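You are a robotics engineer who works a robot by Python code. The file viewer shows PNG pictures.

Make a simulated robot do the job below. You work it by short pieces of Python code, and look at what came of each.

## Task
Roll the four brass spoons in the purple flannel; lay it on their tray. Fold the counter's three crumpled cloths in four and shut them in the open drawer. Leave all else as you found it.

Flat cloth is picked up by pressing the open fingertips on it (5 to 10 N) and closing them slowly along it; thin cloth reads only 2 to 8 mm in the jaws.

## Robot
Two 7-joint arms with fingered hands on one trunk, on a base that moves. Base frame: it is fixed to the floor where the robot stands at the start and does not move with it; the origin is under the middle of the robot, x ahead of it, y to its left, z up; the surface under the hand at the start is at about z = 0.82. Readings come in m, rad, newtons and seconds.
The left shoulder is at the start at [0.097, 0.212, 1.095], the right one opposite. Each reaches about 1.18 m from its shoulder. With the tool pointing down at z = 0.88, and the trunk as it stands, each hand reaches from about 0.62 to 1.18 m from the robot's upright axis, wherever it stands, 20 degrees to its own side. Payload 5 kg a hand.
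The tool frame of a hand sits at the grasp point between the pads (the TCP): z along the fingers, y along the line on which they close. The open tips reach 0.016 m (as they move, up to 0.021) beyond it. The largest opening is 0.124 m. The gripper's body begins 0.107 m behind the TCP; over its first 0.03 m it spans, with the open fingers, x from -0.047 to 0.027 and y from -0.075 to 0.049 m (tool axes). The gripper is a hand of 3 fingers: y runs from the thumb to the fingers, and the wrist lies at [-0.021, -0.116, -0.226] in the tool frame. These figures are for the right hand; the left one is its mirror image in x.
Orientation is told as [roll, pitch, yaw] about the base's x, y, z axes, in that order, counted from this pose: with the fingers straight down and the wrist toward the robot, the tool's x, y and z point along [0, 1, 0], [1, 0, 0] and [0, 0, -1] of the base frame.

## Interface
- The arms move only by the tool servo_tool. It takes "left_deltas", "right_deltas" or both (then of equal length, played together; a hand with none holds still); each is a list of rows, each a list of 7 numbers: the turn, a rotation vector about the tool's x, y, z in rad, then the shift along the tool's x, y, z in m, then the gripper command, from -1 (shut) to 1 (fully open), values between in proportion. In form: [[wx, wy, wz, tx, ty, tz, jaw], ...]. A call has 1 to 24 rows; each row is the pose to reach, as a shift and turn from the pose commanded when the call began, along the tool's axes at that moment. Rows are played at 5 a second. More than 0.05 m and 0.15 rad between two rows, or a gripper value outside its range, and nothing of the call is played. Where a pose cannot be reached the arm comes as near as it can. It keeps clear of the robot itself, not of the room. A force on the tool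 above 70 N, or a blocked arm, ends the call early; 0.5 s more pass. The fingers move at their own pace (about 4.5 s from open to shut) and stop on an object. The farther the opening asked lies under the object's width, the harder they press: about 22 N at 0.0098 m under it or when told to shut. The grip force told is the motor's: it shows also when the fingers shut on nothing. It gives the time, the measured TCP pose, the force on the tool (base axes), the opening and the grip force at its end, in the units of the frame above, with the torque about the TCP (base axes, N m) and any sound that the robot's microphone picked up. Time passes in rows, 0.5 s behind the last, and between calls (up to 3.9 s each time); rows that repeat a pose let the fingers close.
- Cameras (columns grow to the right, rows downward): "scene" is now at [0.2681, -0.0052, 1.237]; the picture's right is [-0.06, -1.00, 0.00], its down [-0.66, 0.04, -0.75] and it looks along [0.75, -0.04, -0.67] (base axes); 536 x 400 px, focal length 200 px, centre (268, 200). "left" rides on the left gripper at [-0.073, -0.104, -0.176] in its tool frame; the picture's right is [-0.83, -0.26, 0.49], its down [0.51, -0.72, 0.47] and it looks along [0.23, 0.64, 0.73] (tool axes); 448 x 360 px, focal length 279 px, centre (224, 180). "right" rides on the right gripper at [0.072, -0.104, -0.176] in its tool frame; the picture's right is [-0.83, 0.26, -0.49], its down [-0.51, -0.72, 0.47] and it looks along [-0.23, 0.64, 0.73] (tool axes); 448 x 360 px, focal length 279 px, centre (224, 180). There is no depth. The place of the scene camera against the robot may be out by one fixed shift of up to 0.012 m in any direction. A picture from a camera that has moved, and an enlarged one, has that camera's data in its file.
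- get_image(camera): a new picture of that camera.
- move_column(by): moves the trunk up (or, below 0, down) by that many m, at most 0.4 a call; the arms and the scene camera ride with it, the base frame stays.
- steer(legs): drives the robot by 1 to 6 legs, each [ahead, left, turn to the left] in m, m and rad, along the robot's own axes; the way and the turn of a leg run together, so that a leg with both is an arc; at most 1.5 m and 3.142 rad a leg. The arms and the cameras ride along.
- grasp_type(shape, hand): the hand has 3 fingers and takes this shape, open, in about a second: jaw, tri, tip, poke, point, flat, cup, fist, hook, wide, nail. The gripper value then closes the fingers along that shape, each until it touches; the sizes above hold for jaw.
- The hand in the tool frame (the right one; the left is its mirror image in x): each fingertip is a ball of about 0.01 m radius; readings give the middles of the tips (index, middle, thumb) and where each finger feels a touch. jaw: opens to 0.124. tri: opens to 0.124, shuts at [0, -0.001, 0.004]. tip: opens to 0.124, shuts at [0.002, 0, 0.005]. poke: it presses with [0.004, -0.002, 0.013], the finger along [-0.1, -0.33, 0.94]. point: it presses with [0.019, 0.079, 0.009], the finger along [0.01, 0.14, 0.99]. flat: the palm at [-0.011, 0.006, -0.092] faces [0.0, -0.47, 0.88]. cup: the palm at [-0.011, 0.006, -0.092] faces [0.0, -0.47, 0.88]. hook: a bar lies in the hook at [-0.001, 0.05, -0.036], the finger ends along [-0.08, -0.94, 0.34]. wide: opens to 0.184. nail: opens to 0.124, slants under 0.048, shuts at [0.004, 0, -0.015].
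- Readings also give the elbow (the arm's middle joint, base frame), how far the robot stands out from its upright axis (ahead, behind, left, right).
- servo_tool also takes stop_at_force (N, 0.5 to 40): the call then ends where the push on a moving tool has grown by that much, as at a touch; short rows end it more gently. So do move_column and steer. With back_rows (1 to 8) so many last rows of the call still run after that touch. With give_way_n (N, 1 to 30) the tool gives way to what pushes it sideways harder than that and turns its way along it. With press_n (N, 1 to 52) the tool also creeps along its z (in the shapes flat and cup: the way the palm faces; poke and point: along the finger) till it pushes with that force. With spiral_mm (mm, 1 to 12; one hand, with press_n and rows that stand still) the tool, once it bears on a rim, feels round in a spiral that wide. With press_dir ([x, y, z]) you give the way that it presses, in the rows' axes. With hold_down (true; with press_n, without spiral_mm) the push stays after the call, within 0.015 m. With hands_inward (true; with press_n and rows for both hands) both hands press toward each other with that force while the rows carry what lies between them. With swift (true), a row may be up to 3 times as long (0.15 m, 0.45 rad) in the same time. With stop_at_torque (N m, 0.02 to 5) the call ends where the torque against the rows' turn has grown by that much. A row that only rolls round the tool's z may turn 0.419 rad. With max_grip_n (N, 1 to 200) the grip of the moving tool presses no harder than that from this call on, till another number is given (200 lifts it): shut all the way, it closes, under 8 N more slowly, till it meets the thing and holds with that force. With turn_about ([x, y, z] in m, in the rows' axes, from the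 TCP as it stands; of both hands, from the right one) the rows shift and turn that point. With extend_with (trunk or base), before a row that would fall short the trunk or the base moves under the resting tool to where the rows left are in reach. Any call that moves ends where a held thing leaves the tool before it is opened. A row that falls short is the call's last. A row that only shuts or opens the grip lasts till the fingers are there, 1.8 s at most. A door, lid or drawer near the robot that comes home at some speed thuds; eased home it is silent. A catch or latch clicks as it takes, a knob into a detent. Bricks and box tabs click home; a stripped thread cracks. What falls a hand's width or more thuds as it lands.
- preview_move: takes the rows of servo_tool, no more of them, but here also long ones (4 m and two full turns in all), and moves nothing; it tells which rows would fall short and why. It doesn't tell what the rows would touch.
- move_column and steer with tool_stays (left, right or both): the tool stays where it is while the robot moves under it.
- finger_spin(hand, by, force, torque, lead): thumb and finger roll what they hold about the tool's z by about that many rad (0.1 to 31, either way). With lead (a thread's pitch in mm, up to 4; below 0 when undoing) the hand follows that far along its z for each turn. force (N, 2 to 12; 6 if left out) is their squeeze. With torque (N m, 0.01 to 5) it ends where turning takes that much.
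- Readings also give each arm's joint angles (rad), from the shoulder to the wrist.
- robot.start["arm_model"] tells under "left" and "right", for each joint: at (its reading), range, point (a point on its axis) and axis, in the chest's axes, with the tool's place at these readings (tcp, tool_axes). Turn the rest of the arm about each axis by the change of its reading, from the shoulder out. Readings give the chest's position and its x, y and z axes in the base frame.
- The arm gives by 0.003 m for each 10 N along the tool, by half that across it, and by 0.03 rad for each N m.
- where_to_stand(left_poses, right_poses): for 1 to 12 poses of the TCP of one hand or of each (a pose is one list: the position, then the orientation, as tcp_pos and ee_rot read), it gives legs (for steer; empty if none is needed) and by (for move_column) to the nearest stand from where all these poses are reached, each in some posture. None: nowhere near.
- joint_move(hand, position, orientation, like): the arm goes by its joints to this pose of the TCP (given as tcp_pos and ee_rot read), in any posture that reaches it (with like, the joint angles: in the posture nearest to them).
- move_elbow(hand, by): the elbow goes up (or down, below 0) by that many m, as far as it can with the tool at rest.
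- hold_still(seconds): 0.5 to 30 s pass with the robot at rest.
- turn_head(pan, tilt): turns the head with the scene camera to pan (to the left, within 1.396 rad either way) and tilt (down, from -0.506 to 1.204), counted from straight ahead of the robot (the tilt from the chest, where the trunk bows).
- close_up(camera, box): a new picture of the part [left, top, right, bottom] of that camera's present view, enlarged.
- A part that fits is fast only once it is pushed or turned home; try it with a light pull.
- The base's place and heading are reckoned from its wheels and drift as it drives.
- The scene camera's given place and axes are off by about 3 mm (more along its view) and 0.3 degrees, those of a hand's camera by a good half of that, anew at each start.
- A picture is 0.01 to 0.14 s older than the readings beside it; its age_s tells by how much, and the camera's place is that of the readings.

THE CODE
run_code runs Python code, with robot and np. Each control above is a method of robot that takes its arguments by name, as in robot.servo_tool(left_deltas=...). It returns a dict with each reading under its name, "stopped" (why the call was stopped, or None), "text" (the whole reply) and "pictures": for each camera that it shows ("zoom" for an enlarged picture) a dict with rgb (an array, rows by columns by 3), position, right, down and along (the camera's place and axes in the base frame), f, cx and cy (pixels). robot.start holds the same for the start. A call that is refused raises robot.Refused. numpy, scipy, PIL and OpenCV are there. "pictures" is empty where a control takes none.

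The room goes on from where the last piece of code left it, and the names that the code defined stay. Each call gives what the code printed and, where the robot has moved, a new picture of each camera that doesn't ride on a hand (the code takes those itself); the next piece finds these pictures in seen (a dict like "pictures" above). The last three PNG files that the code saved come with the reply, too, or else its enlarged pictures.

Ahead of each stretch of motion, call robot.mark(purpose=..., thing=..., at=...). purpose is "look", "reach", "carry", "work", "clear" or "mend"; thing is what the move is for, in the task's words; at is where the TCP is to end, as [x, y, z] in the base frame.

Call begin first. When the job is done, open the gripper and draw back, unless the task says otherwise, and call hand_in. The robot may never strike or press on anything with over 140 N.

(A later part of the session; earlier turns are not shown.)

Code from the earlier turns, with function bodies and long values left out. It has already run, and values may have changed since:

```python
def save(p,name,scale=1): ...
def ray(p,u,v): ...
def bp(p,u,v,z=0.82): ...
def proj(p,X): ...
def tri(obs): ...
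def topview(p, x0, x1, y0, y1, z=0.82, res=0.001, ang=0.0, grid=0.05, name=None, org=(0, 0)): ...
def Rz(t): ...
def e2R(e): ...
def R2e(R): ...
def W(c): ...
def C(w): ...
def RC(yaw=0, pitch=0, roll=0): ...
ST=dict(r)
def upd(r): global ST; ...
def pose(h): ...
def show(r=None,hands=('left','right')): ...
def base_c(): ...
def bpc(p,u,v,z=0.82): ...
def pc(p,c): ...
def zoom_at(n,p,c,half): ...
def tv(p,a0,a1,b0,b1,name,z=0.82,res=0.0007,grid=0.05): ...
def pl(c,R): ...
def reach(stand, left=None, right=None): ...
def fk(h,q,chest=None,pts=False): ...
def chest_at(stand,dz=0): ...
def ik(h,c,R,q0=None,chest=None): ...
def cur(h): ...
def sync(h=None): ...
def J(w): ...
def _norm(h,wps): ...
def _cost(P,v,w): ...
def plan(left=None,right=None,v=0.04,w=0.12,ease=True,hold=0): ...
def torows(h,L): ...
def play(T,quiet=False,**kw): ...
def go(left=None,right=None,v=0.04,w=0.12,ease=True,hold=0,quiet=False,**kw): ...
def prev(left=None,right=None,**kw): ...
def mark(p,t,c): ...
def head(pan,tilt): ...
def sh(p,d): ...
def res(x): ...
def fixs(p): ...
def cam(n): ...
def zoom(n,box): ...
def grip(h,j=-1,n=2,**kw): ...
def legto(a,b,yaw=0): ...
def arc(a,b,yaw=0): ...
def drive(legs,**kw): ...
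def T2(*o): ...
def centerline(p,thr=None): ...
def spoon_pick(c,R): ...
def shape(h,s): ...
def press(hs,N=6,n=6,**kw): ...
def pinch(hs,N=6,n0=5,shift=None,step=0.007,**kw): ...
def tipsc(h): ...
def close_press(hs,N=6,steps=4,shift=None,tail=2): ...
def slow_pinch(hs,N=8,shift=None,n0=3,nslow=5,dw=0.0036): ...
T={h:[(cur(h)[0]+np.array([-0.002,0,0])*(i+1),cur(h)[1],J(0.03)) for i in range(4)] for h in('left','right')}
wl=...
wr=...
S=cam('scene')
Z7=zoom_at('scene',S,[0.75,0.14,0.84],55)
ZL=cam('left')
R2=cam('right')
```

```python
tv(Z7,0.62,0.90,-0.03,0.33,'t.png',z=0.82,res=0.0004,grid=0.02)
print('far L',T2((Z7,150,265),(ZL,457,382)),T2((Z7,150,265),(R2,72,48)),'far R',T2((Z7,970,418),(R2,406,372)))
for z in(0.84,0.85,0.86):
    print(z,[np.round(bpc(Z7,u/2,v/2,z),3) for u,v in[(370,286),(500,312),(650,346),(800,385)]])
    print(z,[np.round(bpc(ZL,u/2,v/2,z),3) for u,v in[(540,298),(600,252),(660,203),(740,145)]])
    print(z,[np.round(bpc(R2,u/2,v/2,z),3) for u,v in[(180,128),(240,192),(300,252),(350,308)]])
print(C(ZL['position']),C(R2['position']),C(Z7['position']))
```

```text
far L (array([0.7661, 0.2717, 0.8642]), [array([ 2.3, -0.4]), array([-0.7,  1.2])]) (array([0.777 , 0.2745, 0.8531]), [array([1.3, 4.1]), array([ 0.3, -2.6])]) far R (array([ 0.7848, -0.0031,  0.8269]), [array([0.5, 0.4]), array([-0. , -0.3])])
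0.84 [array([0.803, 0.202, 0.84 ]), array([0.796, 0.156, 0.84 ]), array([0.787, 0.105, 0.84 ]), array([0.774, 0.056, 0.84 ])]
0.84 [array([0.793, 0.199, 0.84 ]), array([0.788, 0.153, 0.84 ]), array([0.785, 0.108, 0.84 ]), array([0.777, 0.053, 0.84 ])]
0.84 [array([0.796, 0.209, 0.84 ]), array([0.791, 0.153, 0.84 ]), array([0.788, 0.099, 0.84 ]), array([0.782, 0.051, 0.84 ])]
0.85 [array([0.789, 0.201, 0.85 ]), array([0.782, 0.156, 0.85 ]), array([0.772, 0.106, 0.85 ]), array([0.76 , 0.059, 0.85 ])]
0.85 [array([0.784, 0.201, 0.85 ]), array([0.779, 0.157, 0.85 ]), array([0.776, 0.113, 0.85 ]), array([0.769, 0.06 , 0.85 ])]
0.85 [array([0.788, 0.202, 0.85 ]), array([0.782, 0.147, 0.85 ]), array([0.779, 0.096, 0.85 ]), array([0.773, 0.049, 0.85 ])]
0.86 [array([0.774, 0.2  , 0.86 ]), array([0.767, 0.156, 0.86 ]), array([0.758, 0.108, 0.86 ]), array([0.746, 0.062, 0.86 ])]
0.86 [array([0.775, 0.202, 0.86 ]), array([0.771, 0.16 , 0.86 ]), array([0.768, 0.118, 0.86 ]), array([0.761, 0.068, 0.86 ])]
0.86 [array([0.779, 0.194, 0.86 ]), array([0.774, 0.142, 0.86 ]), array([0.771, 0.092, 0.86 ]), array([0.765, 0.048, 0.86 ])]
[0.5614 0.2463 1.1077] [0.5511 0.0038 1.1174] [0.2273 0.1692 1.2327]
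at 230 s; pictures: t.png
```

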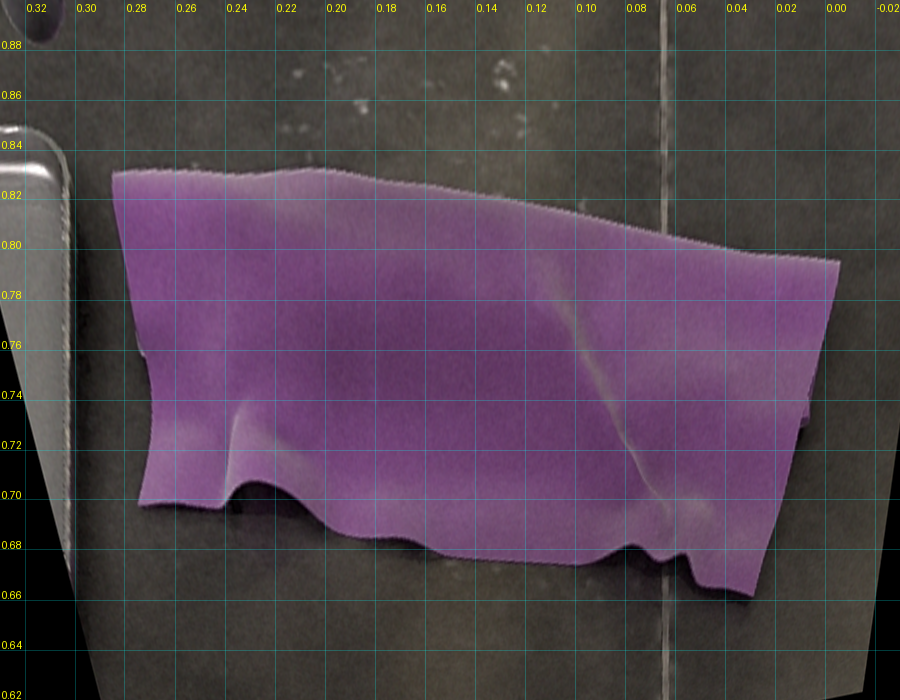

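```python
mark('reach','roll of spoons',[0.758,0.164,0.838])
shape('left','jaw')
RG=RC(-4)
go(left=[([0.735,0.19,0.905],RG,J(0.078)),([0.758,0.163,0.878],RG,J(0.078)),([0.758,0.163,0.839],RG,J(0.078))],v=0.022,hold=1)
print(tipsc('left'))
S=cam('scene');Z7=zoom_at('scene',S,[0.75,0.14,0.84],55); save(Z7,'z0.png',2)
T={'left':[(cur('left')[0]+np.array([0,0,-0.0005])*i,RG,J(w)) for i,w in enumerate((0.06,0.045,0.03,0.015,0,0))]}
r=play(T,max_grip_n=15)
print(ST['left_fingertips'])
Z7=zoom_at('scene',S,[0.75,0.14,0.84],55); save(Z7,'z.png',2); R2=cam('right'); save(R2,'r.png',2)
```

```text
t 233.2 stopped None
  left c [0.7577 0.1631 0.8386] rpy [ 0.3 -0.3 -4.2] F [0.3 0.1 0.4] w 0.0775 g 0.0 elb [0.45 0.54 0.88] q [ 1.64  0.47 -0.92  1.89  0.6  -1.68  0.91]
  > left joints allow a turn about the tool's z of: [3.84, -1.92]
[[0.8052 0.1519 0.8336]
 [0.8079 0.1745 0.8342]
 [0.7085 0.1669 0.8342]]
t 235.5 stopped None
  left c [0.7575 0.1629 0.8367] rpy [ 0.1  0.2 -4.3] F [ 0.3 -0.4  1.9] w 0.0224 g 15.0 elb [0.45 0.54 0.87] q [ 1.64  0.47 -0.92  1.88  0.6  -1.69  0.91]
  > left_touch: [[-0.0105, 0.0072, 0.0029], -, -]
  > left joints allow a turn about the tool's z of: [3.84, -1.92]
[[-0.0082, 0.0159, 0.0028], [0.0162, 0.0177, 0.0041], [-0.0008, -0.0137, 0.001]]
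at 236 s; pictures: scene, z0.png, z.png, r.png
```

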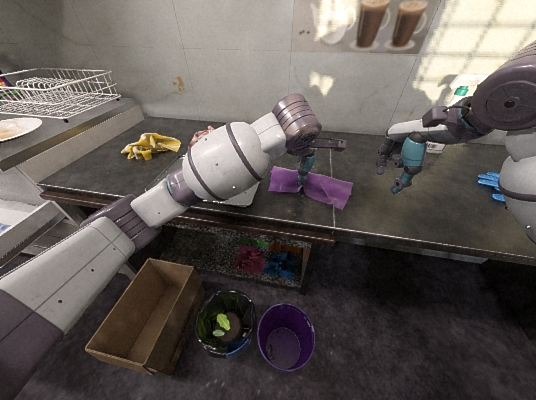

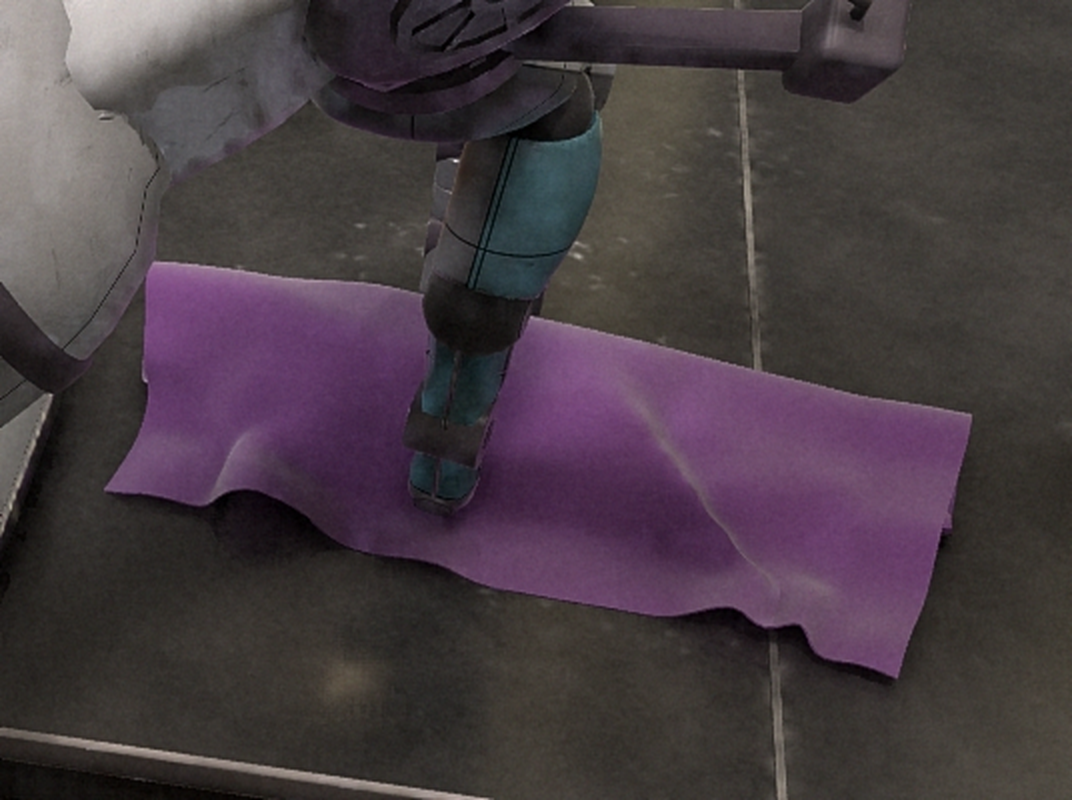

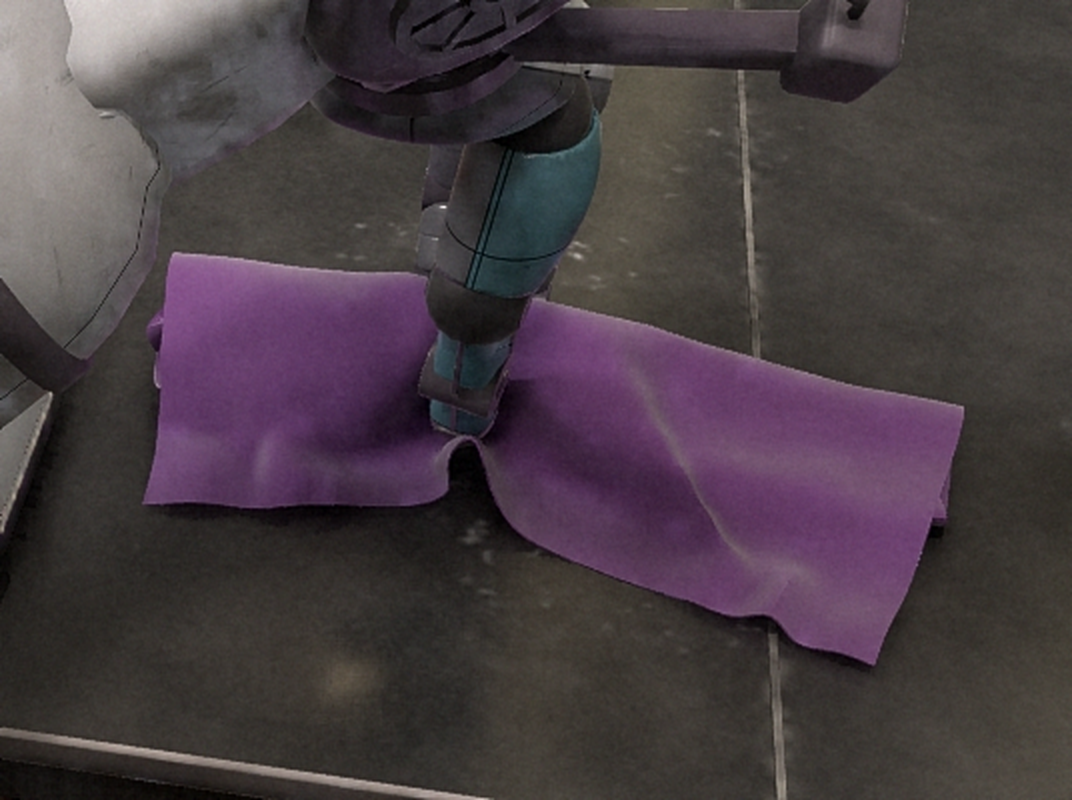

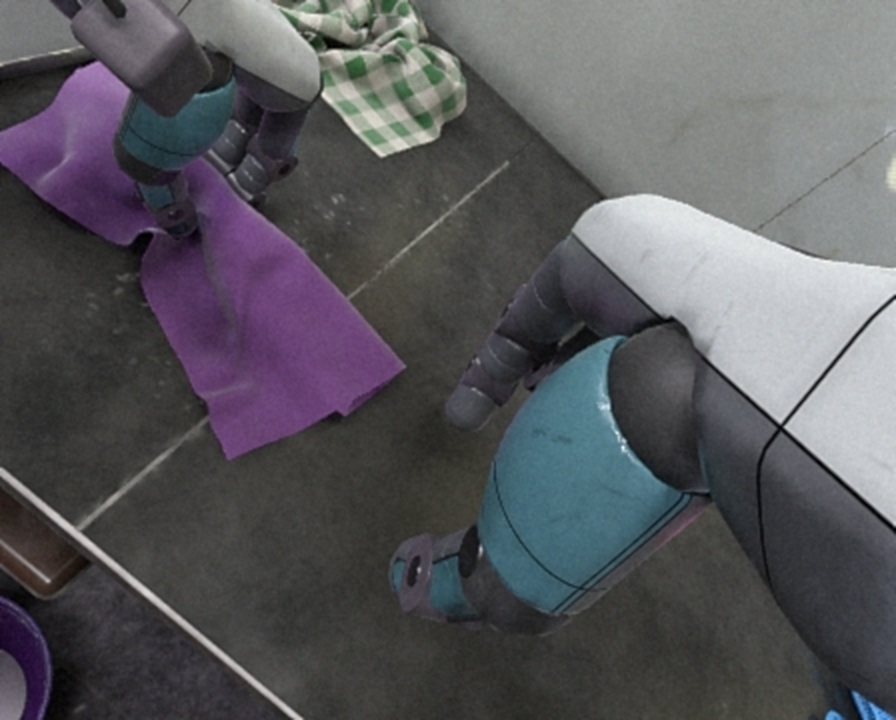

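```python
mark('carry','roll of spoons',[0.72,0.498,0.842])
c0=cur('left')[0]
go(left=[(c0+[0,0,0.04],RG)],v=0.008,hold=2,max_grip_n=11)
print(ST['left_ft_torque'],ST.get('left_mean force'))
Z7=zoom_at('scene',S,[0.75,0.14,0.86],55); save(Z7,'z.png',2); R2=cam('right'); save(R2,'r.png',2); ZL=cam('left'); save(ZL,'l.png',2)
```

```text
t 238.2 stopped None
  left c [0.7575 0.1628 0.8756] rpy [-0.4  0.1 -3.7] F [ 0.4  0.  -1.9] w 0.006 g 11.7 elb [0.46 0.54 0.89] q [ 1.68  0.45 -0.88  1.89  0.64 -1.74  0.91]
  > left joints allow a turn about the tool's z of: [3.84, -2.269]
[-0.02, 0.06, -0.02] [0.31, -0.03, -1.85]
at 239 s; pictures: scene, z.png, r.png, l.png
```

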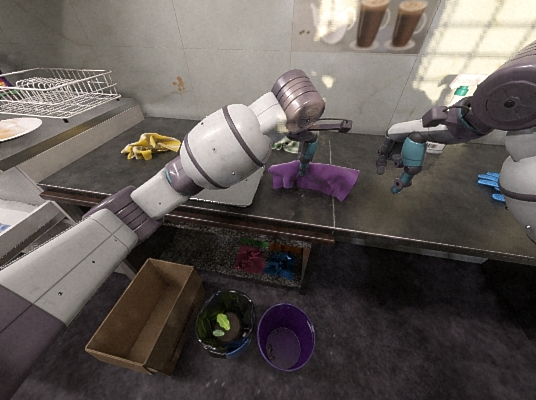

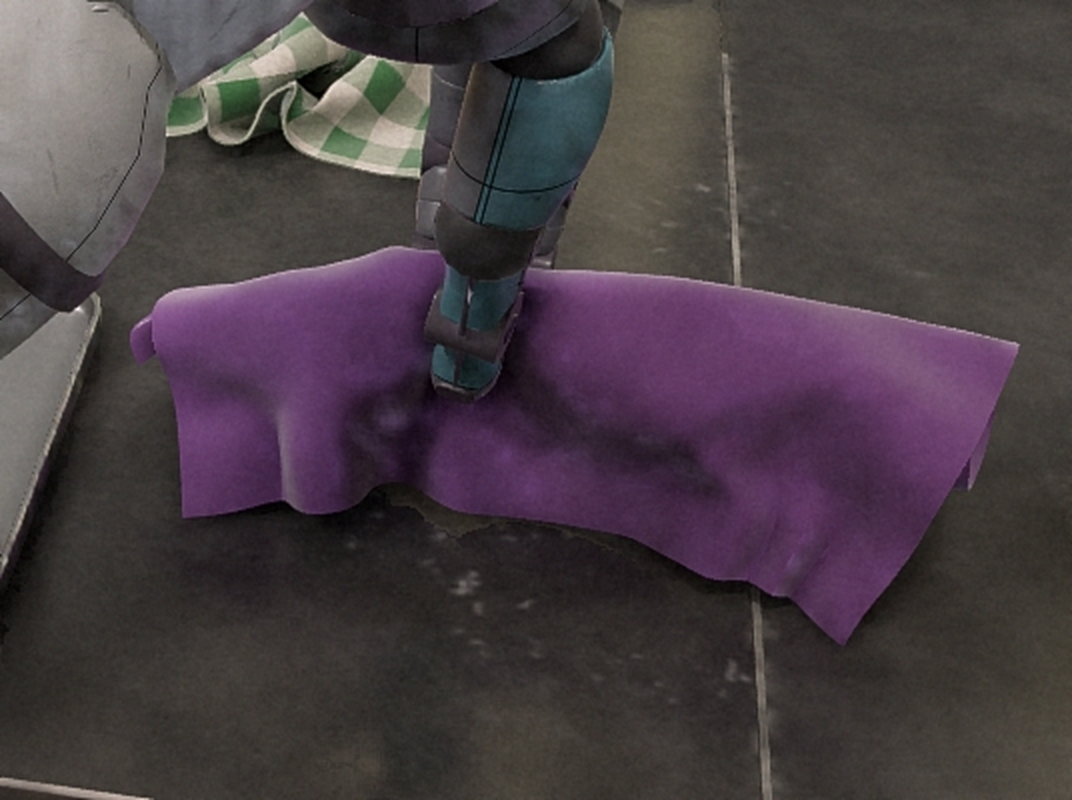

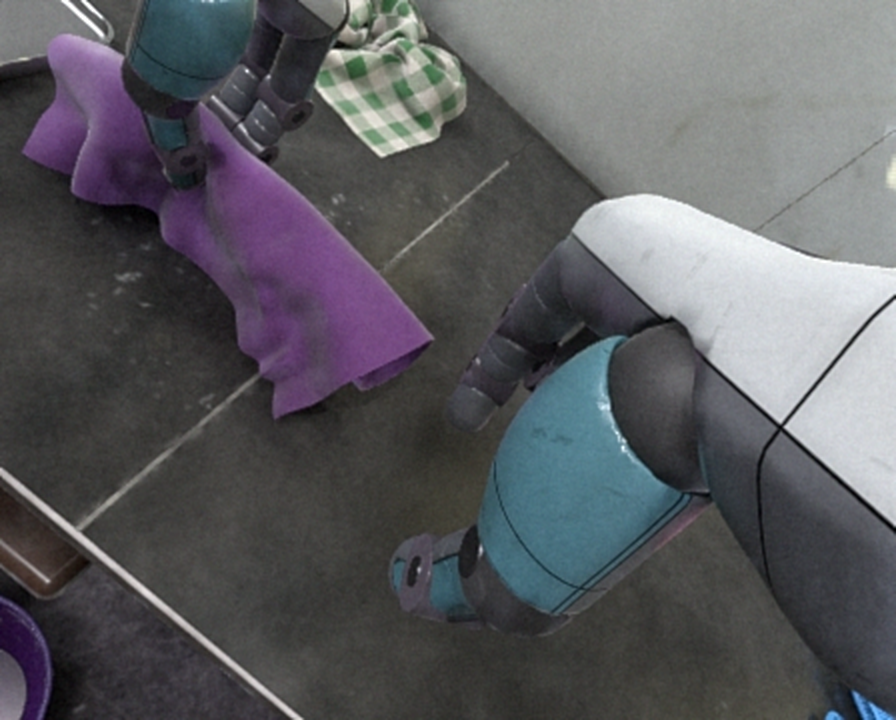

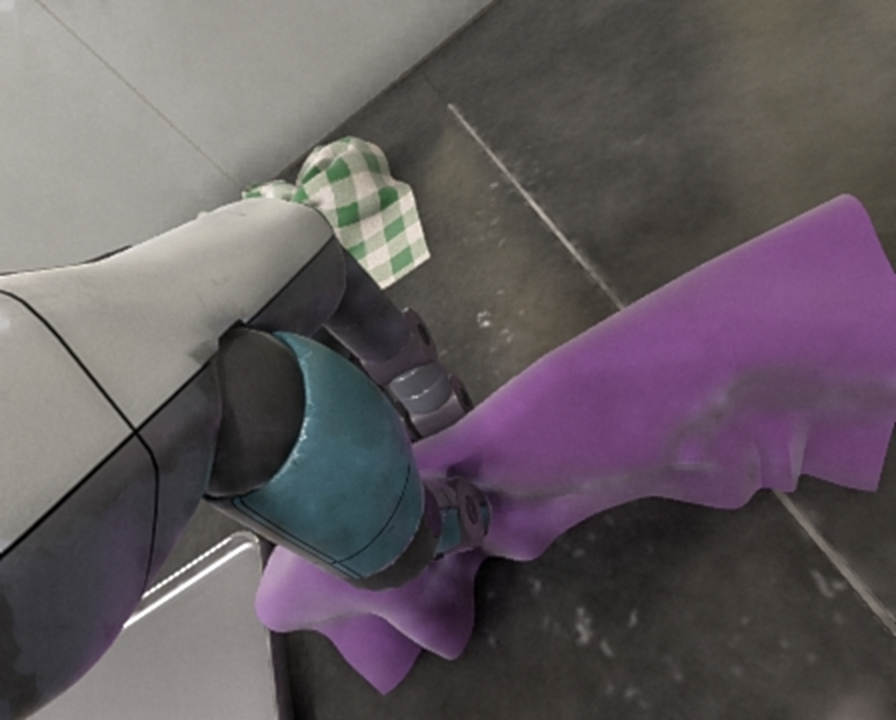

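```python
go(left=[([0.7575,0.163,0.905],RC(-4,0,4))],v=0.008,hold=2,max_grip_n=18)
print(ST['left_ft_torque'],ST.get('left_mean force'))
Z7=zoom_at('scene',S,[0.75,0.14,0.87],55); save(Z7,'z.png',2); R2=zoom('right',[0,0,260,220]); save(R2,'r.png',2); ZL=cam('left'); save(ZL,'l.png',2)
```

```text
t 240.2 stopped None
  left c [0.7578 0.1625 0.9055] rpy [ 4.2 -0.2 -4.3] F [ 0.3 -0.1 -2.1] w 0.0043 g 18.4 elb [0.48 0.53 0.92] q [ 1.75  0.43 -0.92  1.88  0.64 -1.81  0.88]
  > left joints allow a turn about the tool's z of: [3.84, -2.094]
[-0.04, 0.05, -0.01] [0.3, -0.04, -2.03]
at 242 s; pictures: scene, z.png, r.png, l.png
```

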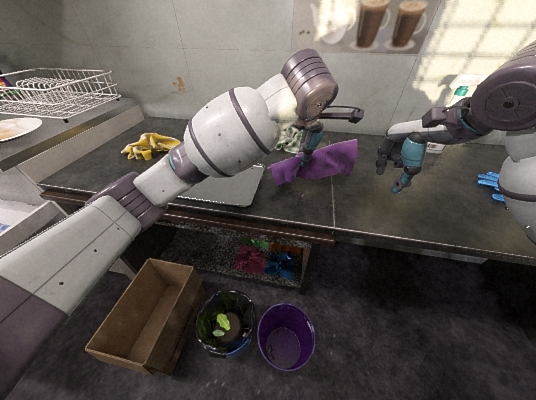

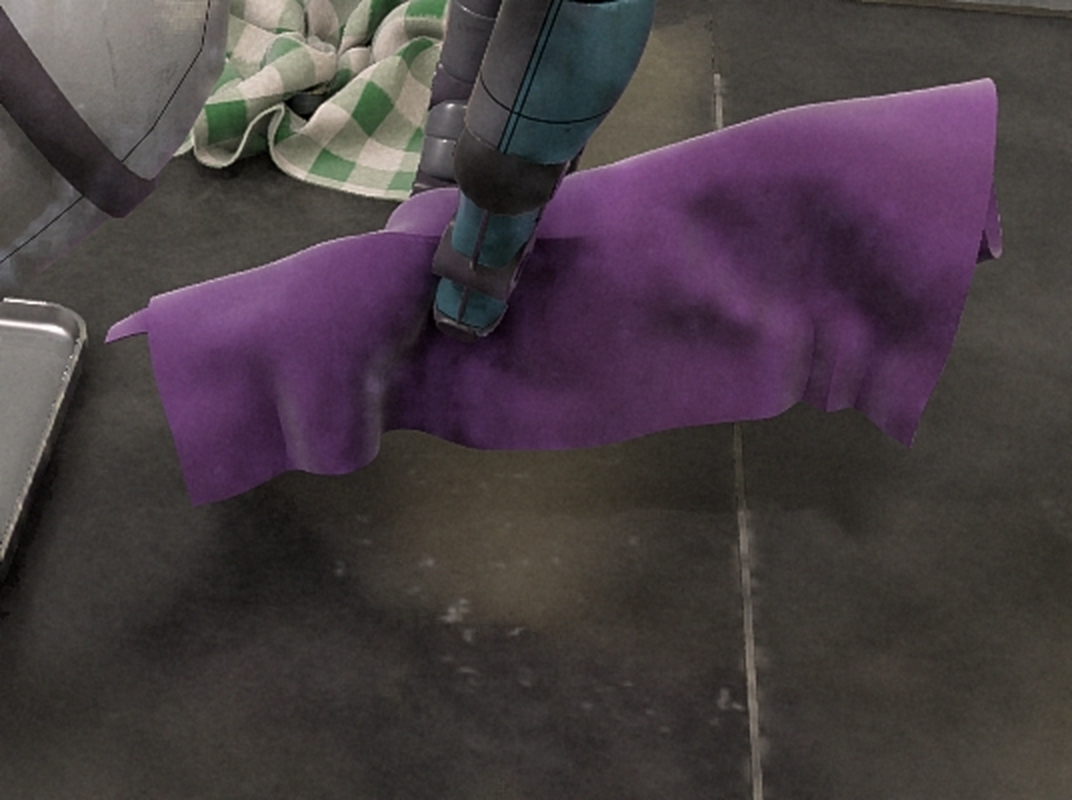

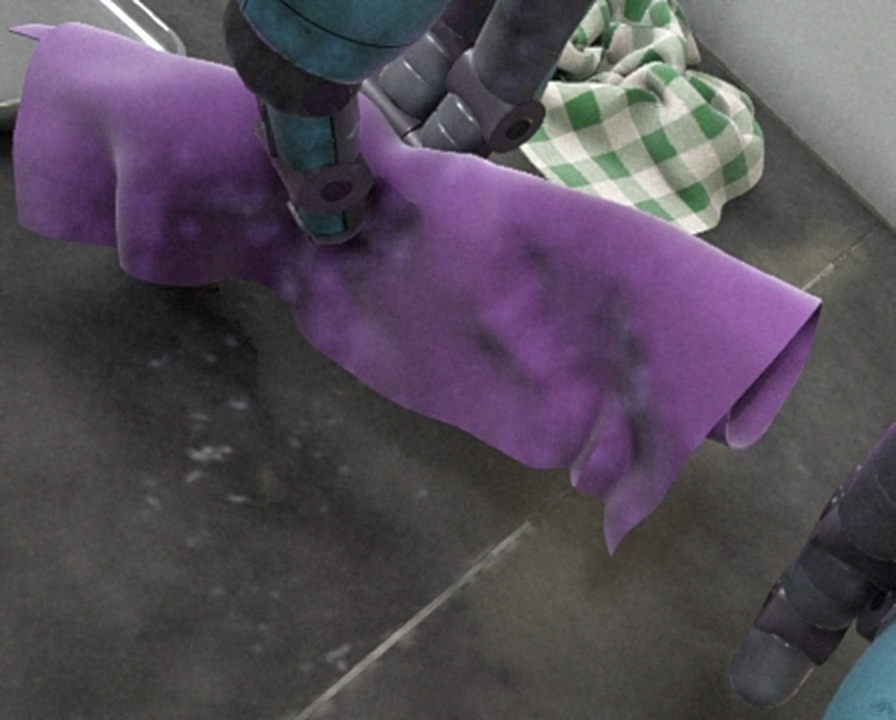

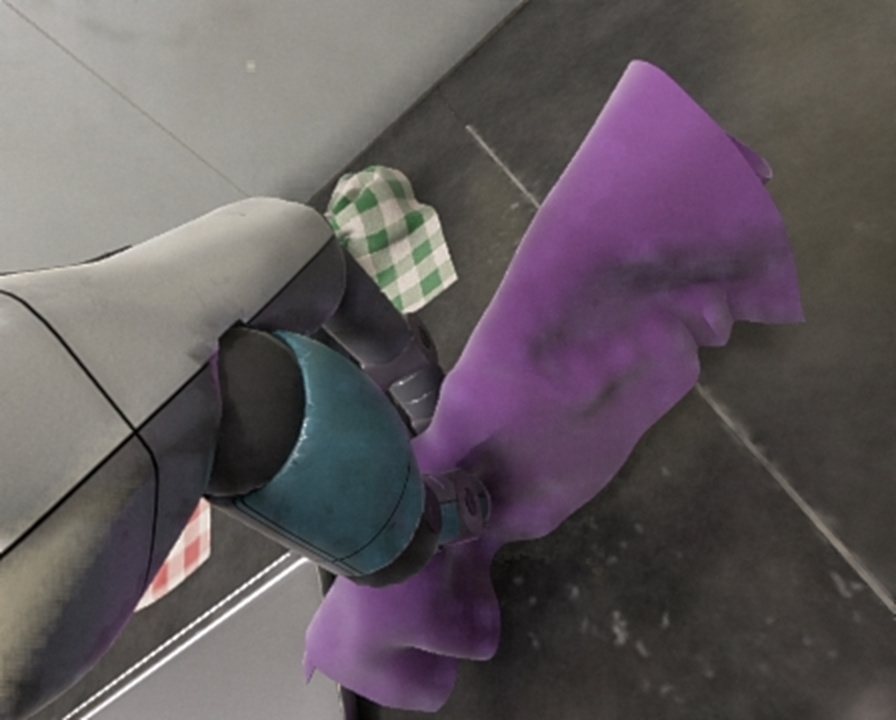

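```python
go(left=[([0.7575,0.166,0.905],RC(-4,0,24))],v=0.008,w=0.07,hold=2)
print(ST['left_ft_torque'],ST.get('left_mean force'))
Z7=zoom_at('scene',S,[0.75,0.14,0.87],55); save(Z7,'z.png',2); R2=zoom('right',[0,0,260,220]); save(R2,'r.png',2); ZL=cam('left'); save(ZL,'l.png',2)
```

```text
t 244.5 stopped None
  left c [0.7574 0.1668 0.9052] rpy [24.1 -0.1 -3.7] F [ 0.5 -0.3 -2.6] w 0.0041 g 18.0 elb [0.51 0.5  0.98] q [ 1.91  0.38 -1.17  1.82  0.56 -1.96  0.83]
  > left joints allow a turn about the tool's z of: [3.665, -0.698]
[0.01, 0.02, 0.05] [0.61, -0.52, -2.78]
at 246 s; pictures: scene, z.png, r.png, l.png
```

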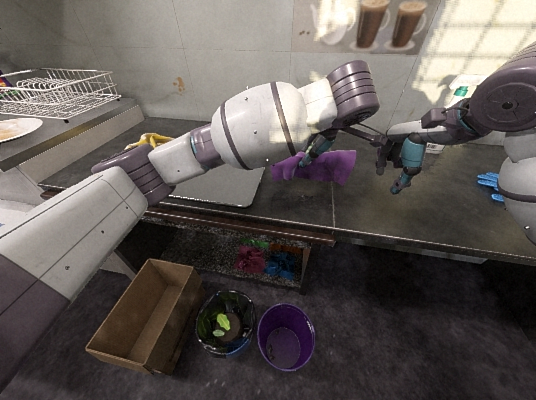

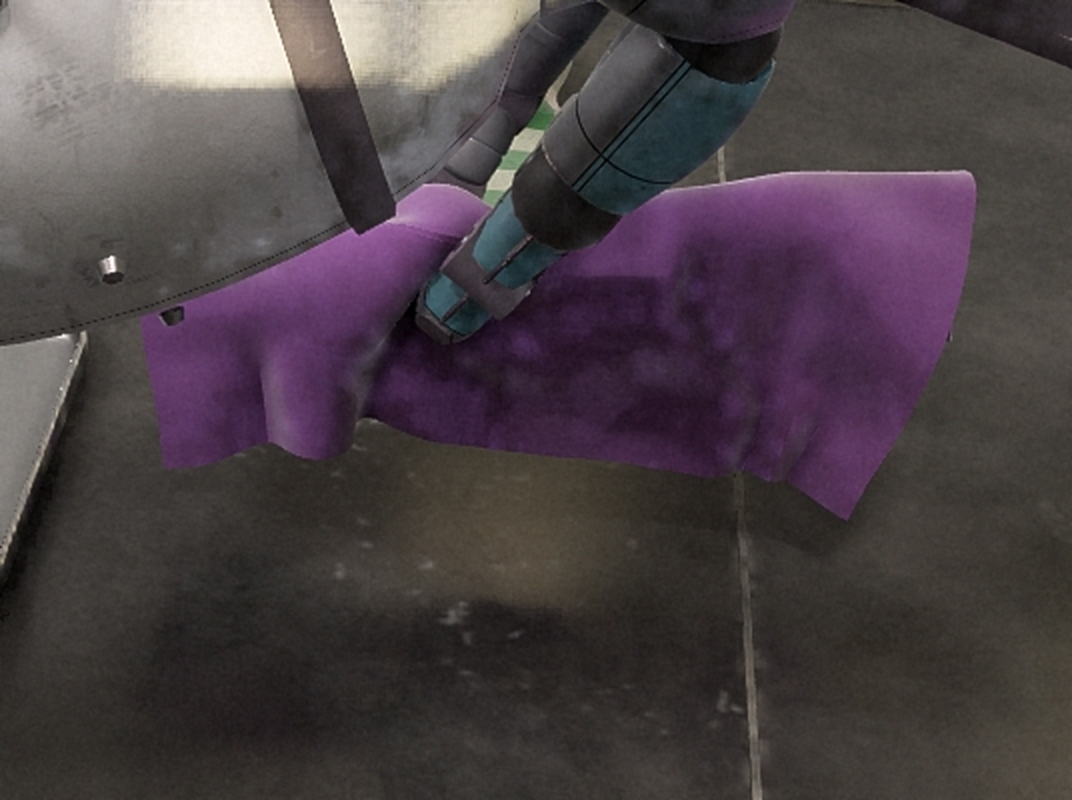

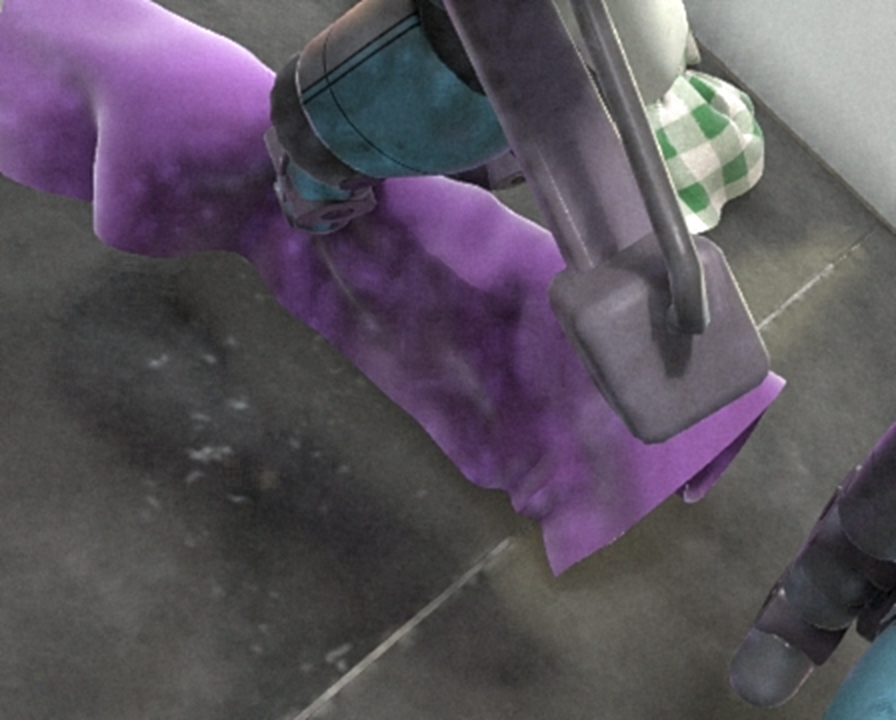

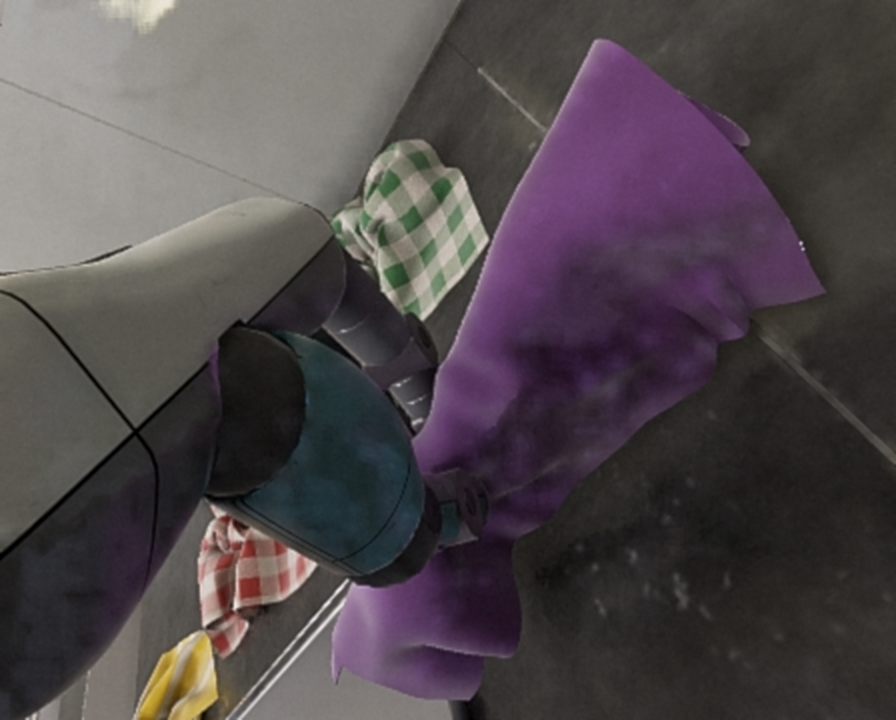

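```python
RH=RC(-3,0,24)
wl=[([0.762,0.22,0.915],RH),([0.775,0.40,0.915],RH),([0.782,0.49,0.908],RH),([0.782,0.495,0.885],RC(-3,0,22))]
prev(left=wl)
go(left=wl,v=0.018,hold=1)
S=cam('scene');Z7=zoom_at('scene',S,[0.76,0.47,0.85],60); save(Z7,'z.png',2); ZL=cam('left'); save(ZL,'l.png',2)
```

```text
10 rows: every row is in reach
left fingertips at the last pose, as now bent (base frame): [[0.905, 0.209, 0.877], [0.913, 0.23, 0.885], [0.89, 0.223, 0.882]]
t 250.4 stopped None
  left c [0.7822 0.4947 0.8831] rpy [21.8  0.1 -3.2] F [ 0.6 -0.2 -2.1] w 0.0041 g 18.4 elb [0.35 0.74 1.01] q [ 1.88  0.99 -1.14  1.88  0.76 -1.51  0.6 ]
  > left joints allow a turn about the tool's z of: [3.491, -0.873]
at 251 s; pictures: scene, z.png, l.png
```

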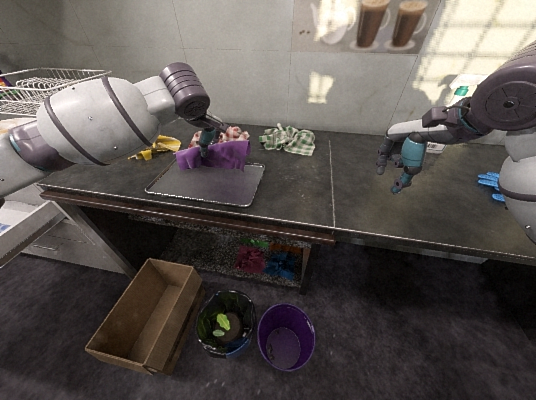

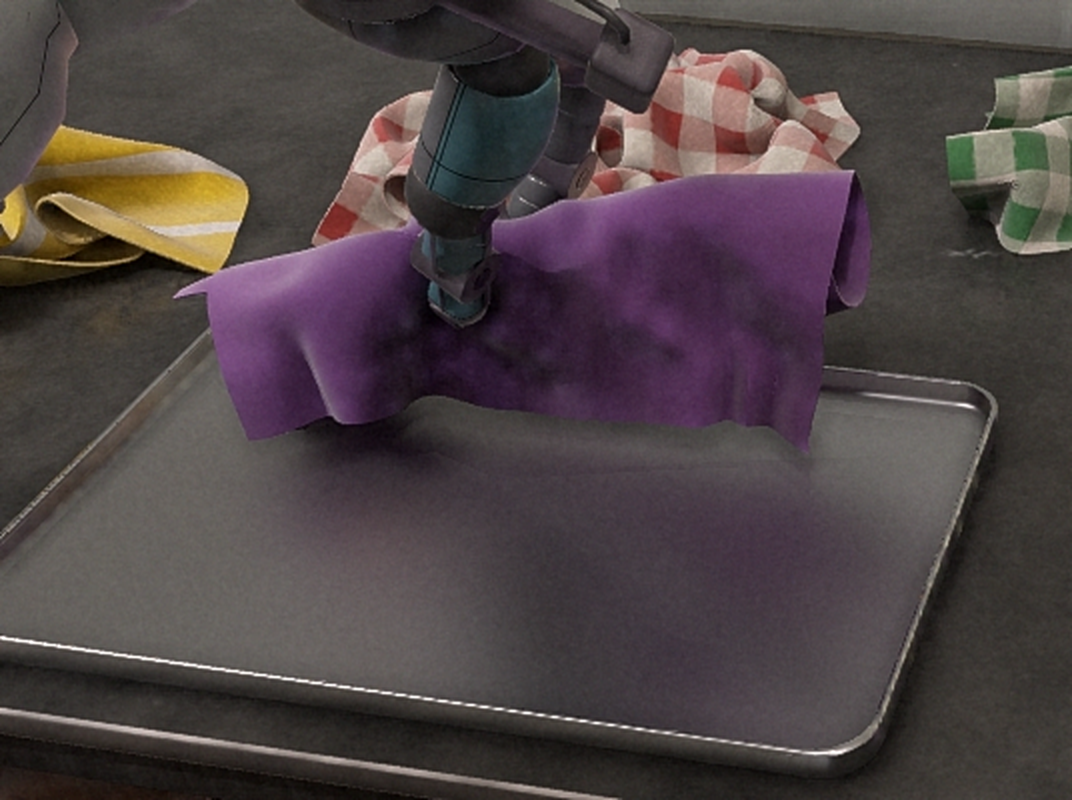

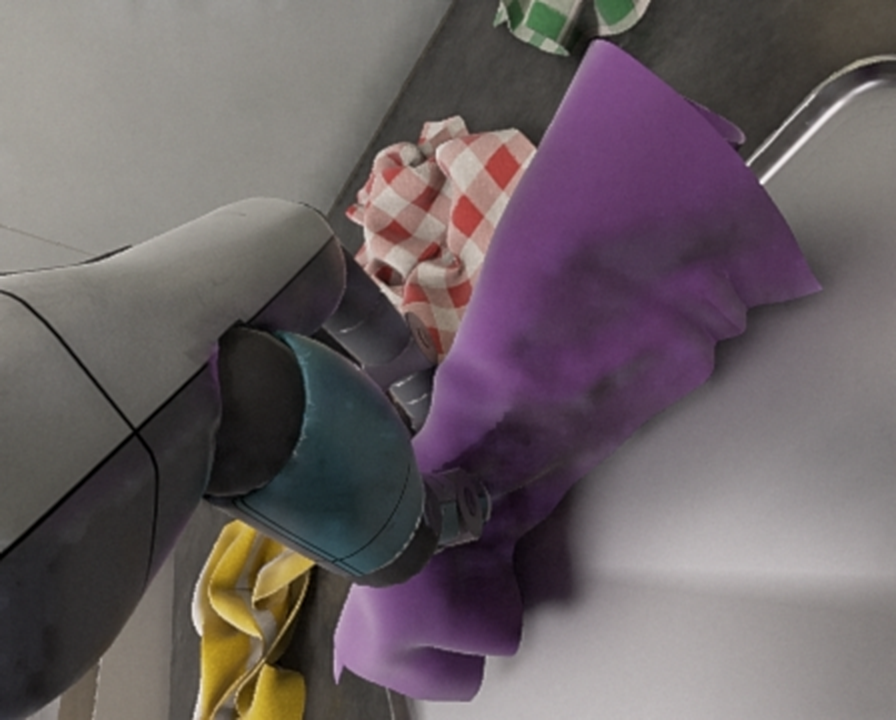

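```python
wl=[([0.778,0.495,0.866],RC(-3,-16,24)),([0.75,0.495,0.856],RC(-3,-18,24)),([0.724,0.495,0.848],RC(-3,-10,20))]
prev(left=wl)
go(left=wl,v=0.008,w=0.08)
Z7=zoom_at('scene',S,[0.73,0.47,0.85],60); save(Z7,'z0.png',2)
r=go(left=[([0.717,0.495,0.837],RC(-3,-2,12))],v=0.003,w=0.04,ease=False,stop_at_force=4)
Z7=zoom_at('scene',S,[0.73,0.47,0.85],60); save(Z7,'z.png',2); ZL=cam('left'); save(ZL,'l.png',2)
```

```text
6 rows: every row is in reach
left fingertips at the last pose, as now bent (base frame): [[0.851, 0.227, 0.843], [0.858, 0.249, 0.852], [0.835, 0.242, 0.845]]
t 253.8 stopped None
  left c [0.7238 0.4952 0.8486] rpy [20.  -9.7 -2.7] F [ 0.5 -0.3 -1.1] w 0.0041 g 18.1 elb [0.28 0.78 1.  ] q [ 1.73  1.14 -1.13  2.12  0.58 -1.4   0.83]
  > left joints allow a turn about the tool's z of: [3.84, -0.873]
t 256.1 stopped stopped in row 5 (left hand): the force on the tool changed by as much as was asked; the commanded pose now lies on the row's line, as far along as the tool got
  left c [0.7196 0.495  0.8425] rpy [14.  -4.4 -3. ] F [ 0.4 -0.5 -0.1] w 0.0032 g 18.1 elb [0.27 0.78 1.01] q [ 1.73  1.16 -1.1   2.07  0.75 -1.35  0.78]
  > left joints allow a turn about the tool's z of: [3.665, -2.094]
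  > stopped in row 5 (left hand): the force on the tool changed by as much as was asked; the commanded pose now lies on the row's line, as far along as the tool got
at 257 s; pictures: scene, z0.png, z.png, l.png
```

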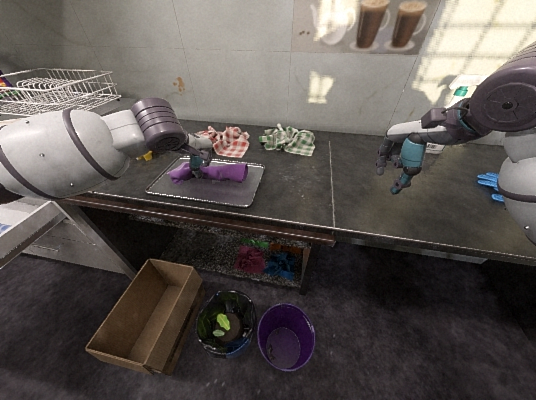

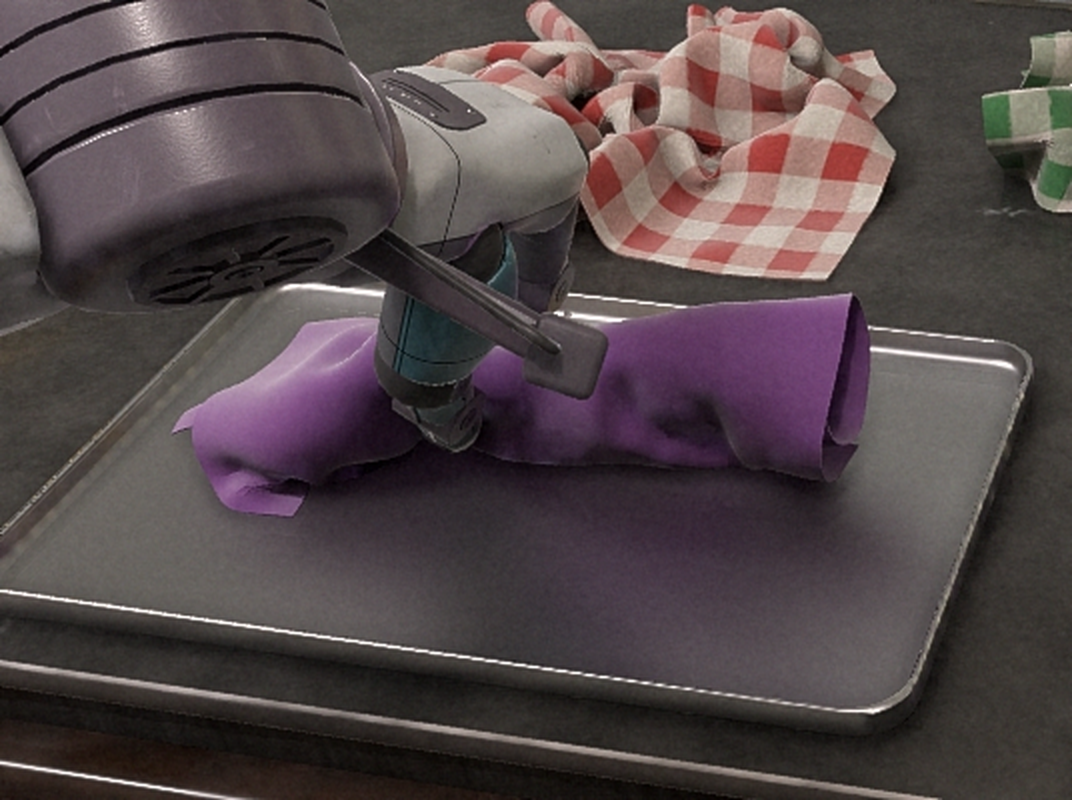

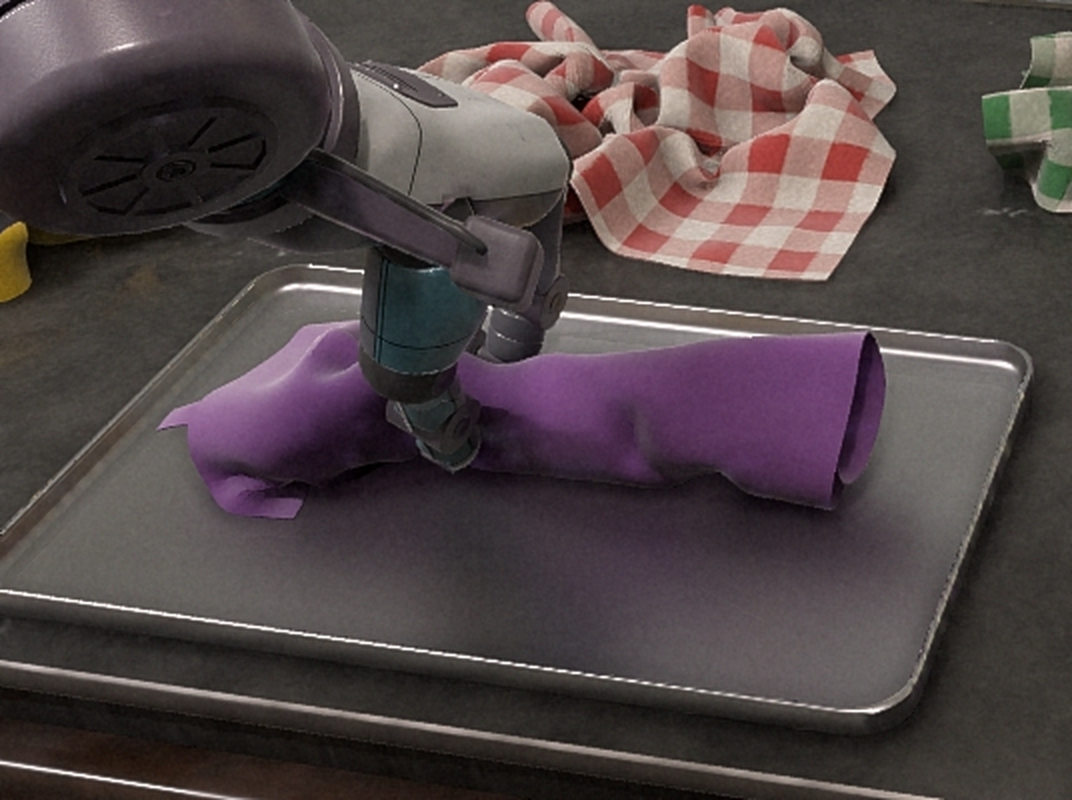

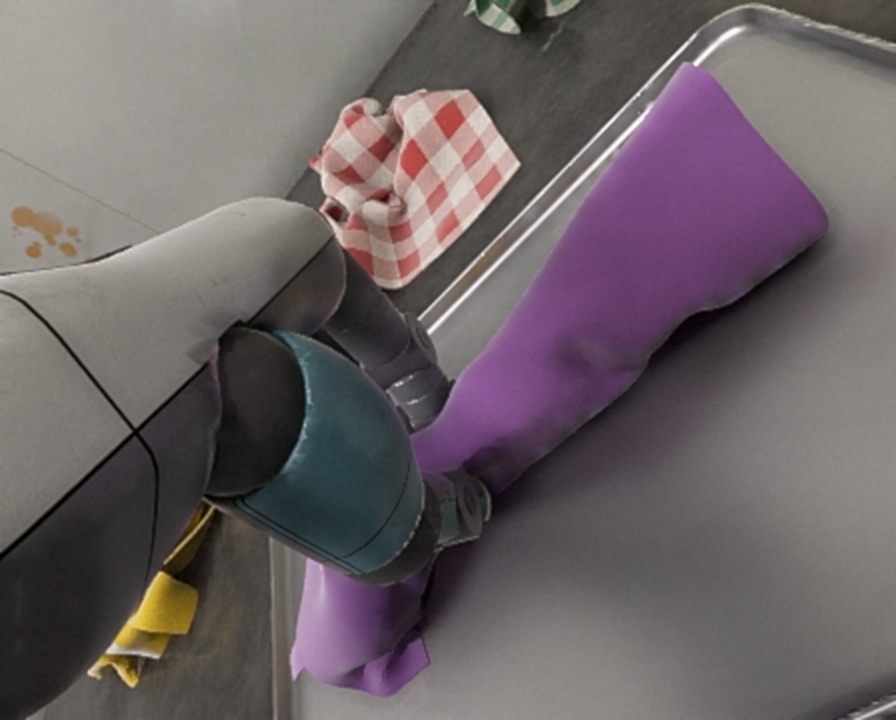

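```python
mark('clear','roll of spoons',[0.72,0.48,0.92])
c0,R0c=cur('left')
play({'left':[(c0,R0c,J(w)) for w in (0.012,0.022,0.034,0.05,0.062)]},max_grip_n=200,quiet=True)
Z7=zoom_at('scene',S,[0.73,0.47,0.85],60); save(Z7,'z0.png',2)
go(left=[(c0+[0.001,-0.008,0.04],RC(-3,-2,10),J(0.066)),([0.70,0.56,0.94],RC(-5),J(0.066))],v=0.02)
S=cam('scene');Z7=zoom_at('scene',S,[0.73,0.47,0.84],55); save(Z7,'z.png',2); ZL=cam('left'); save(ZL,'l.png',2)
```

```text
t 262.5 stopped None
  left c [0.7002 0.5601 0.94  ] rpy [-0.3 -0.1 -4.9] F [0.3 0.  0. ] w 0.0648 g 0.1 elb [0.22 0.81 1.05] q [ 1.81  1.31 -0.96  1.96  1.25 -1.26  0.54]
  > left joints allow a turn about the tool's z of: [3.316, -2.618]
at 262 s; pictures: scene, z0.png, z.png, l.png
```

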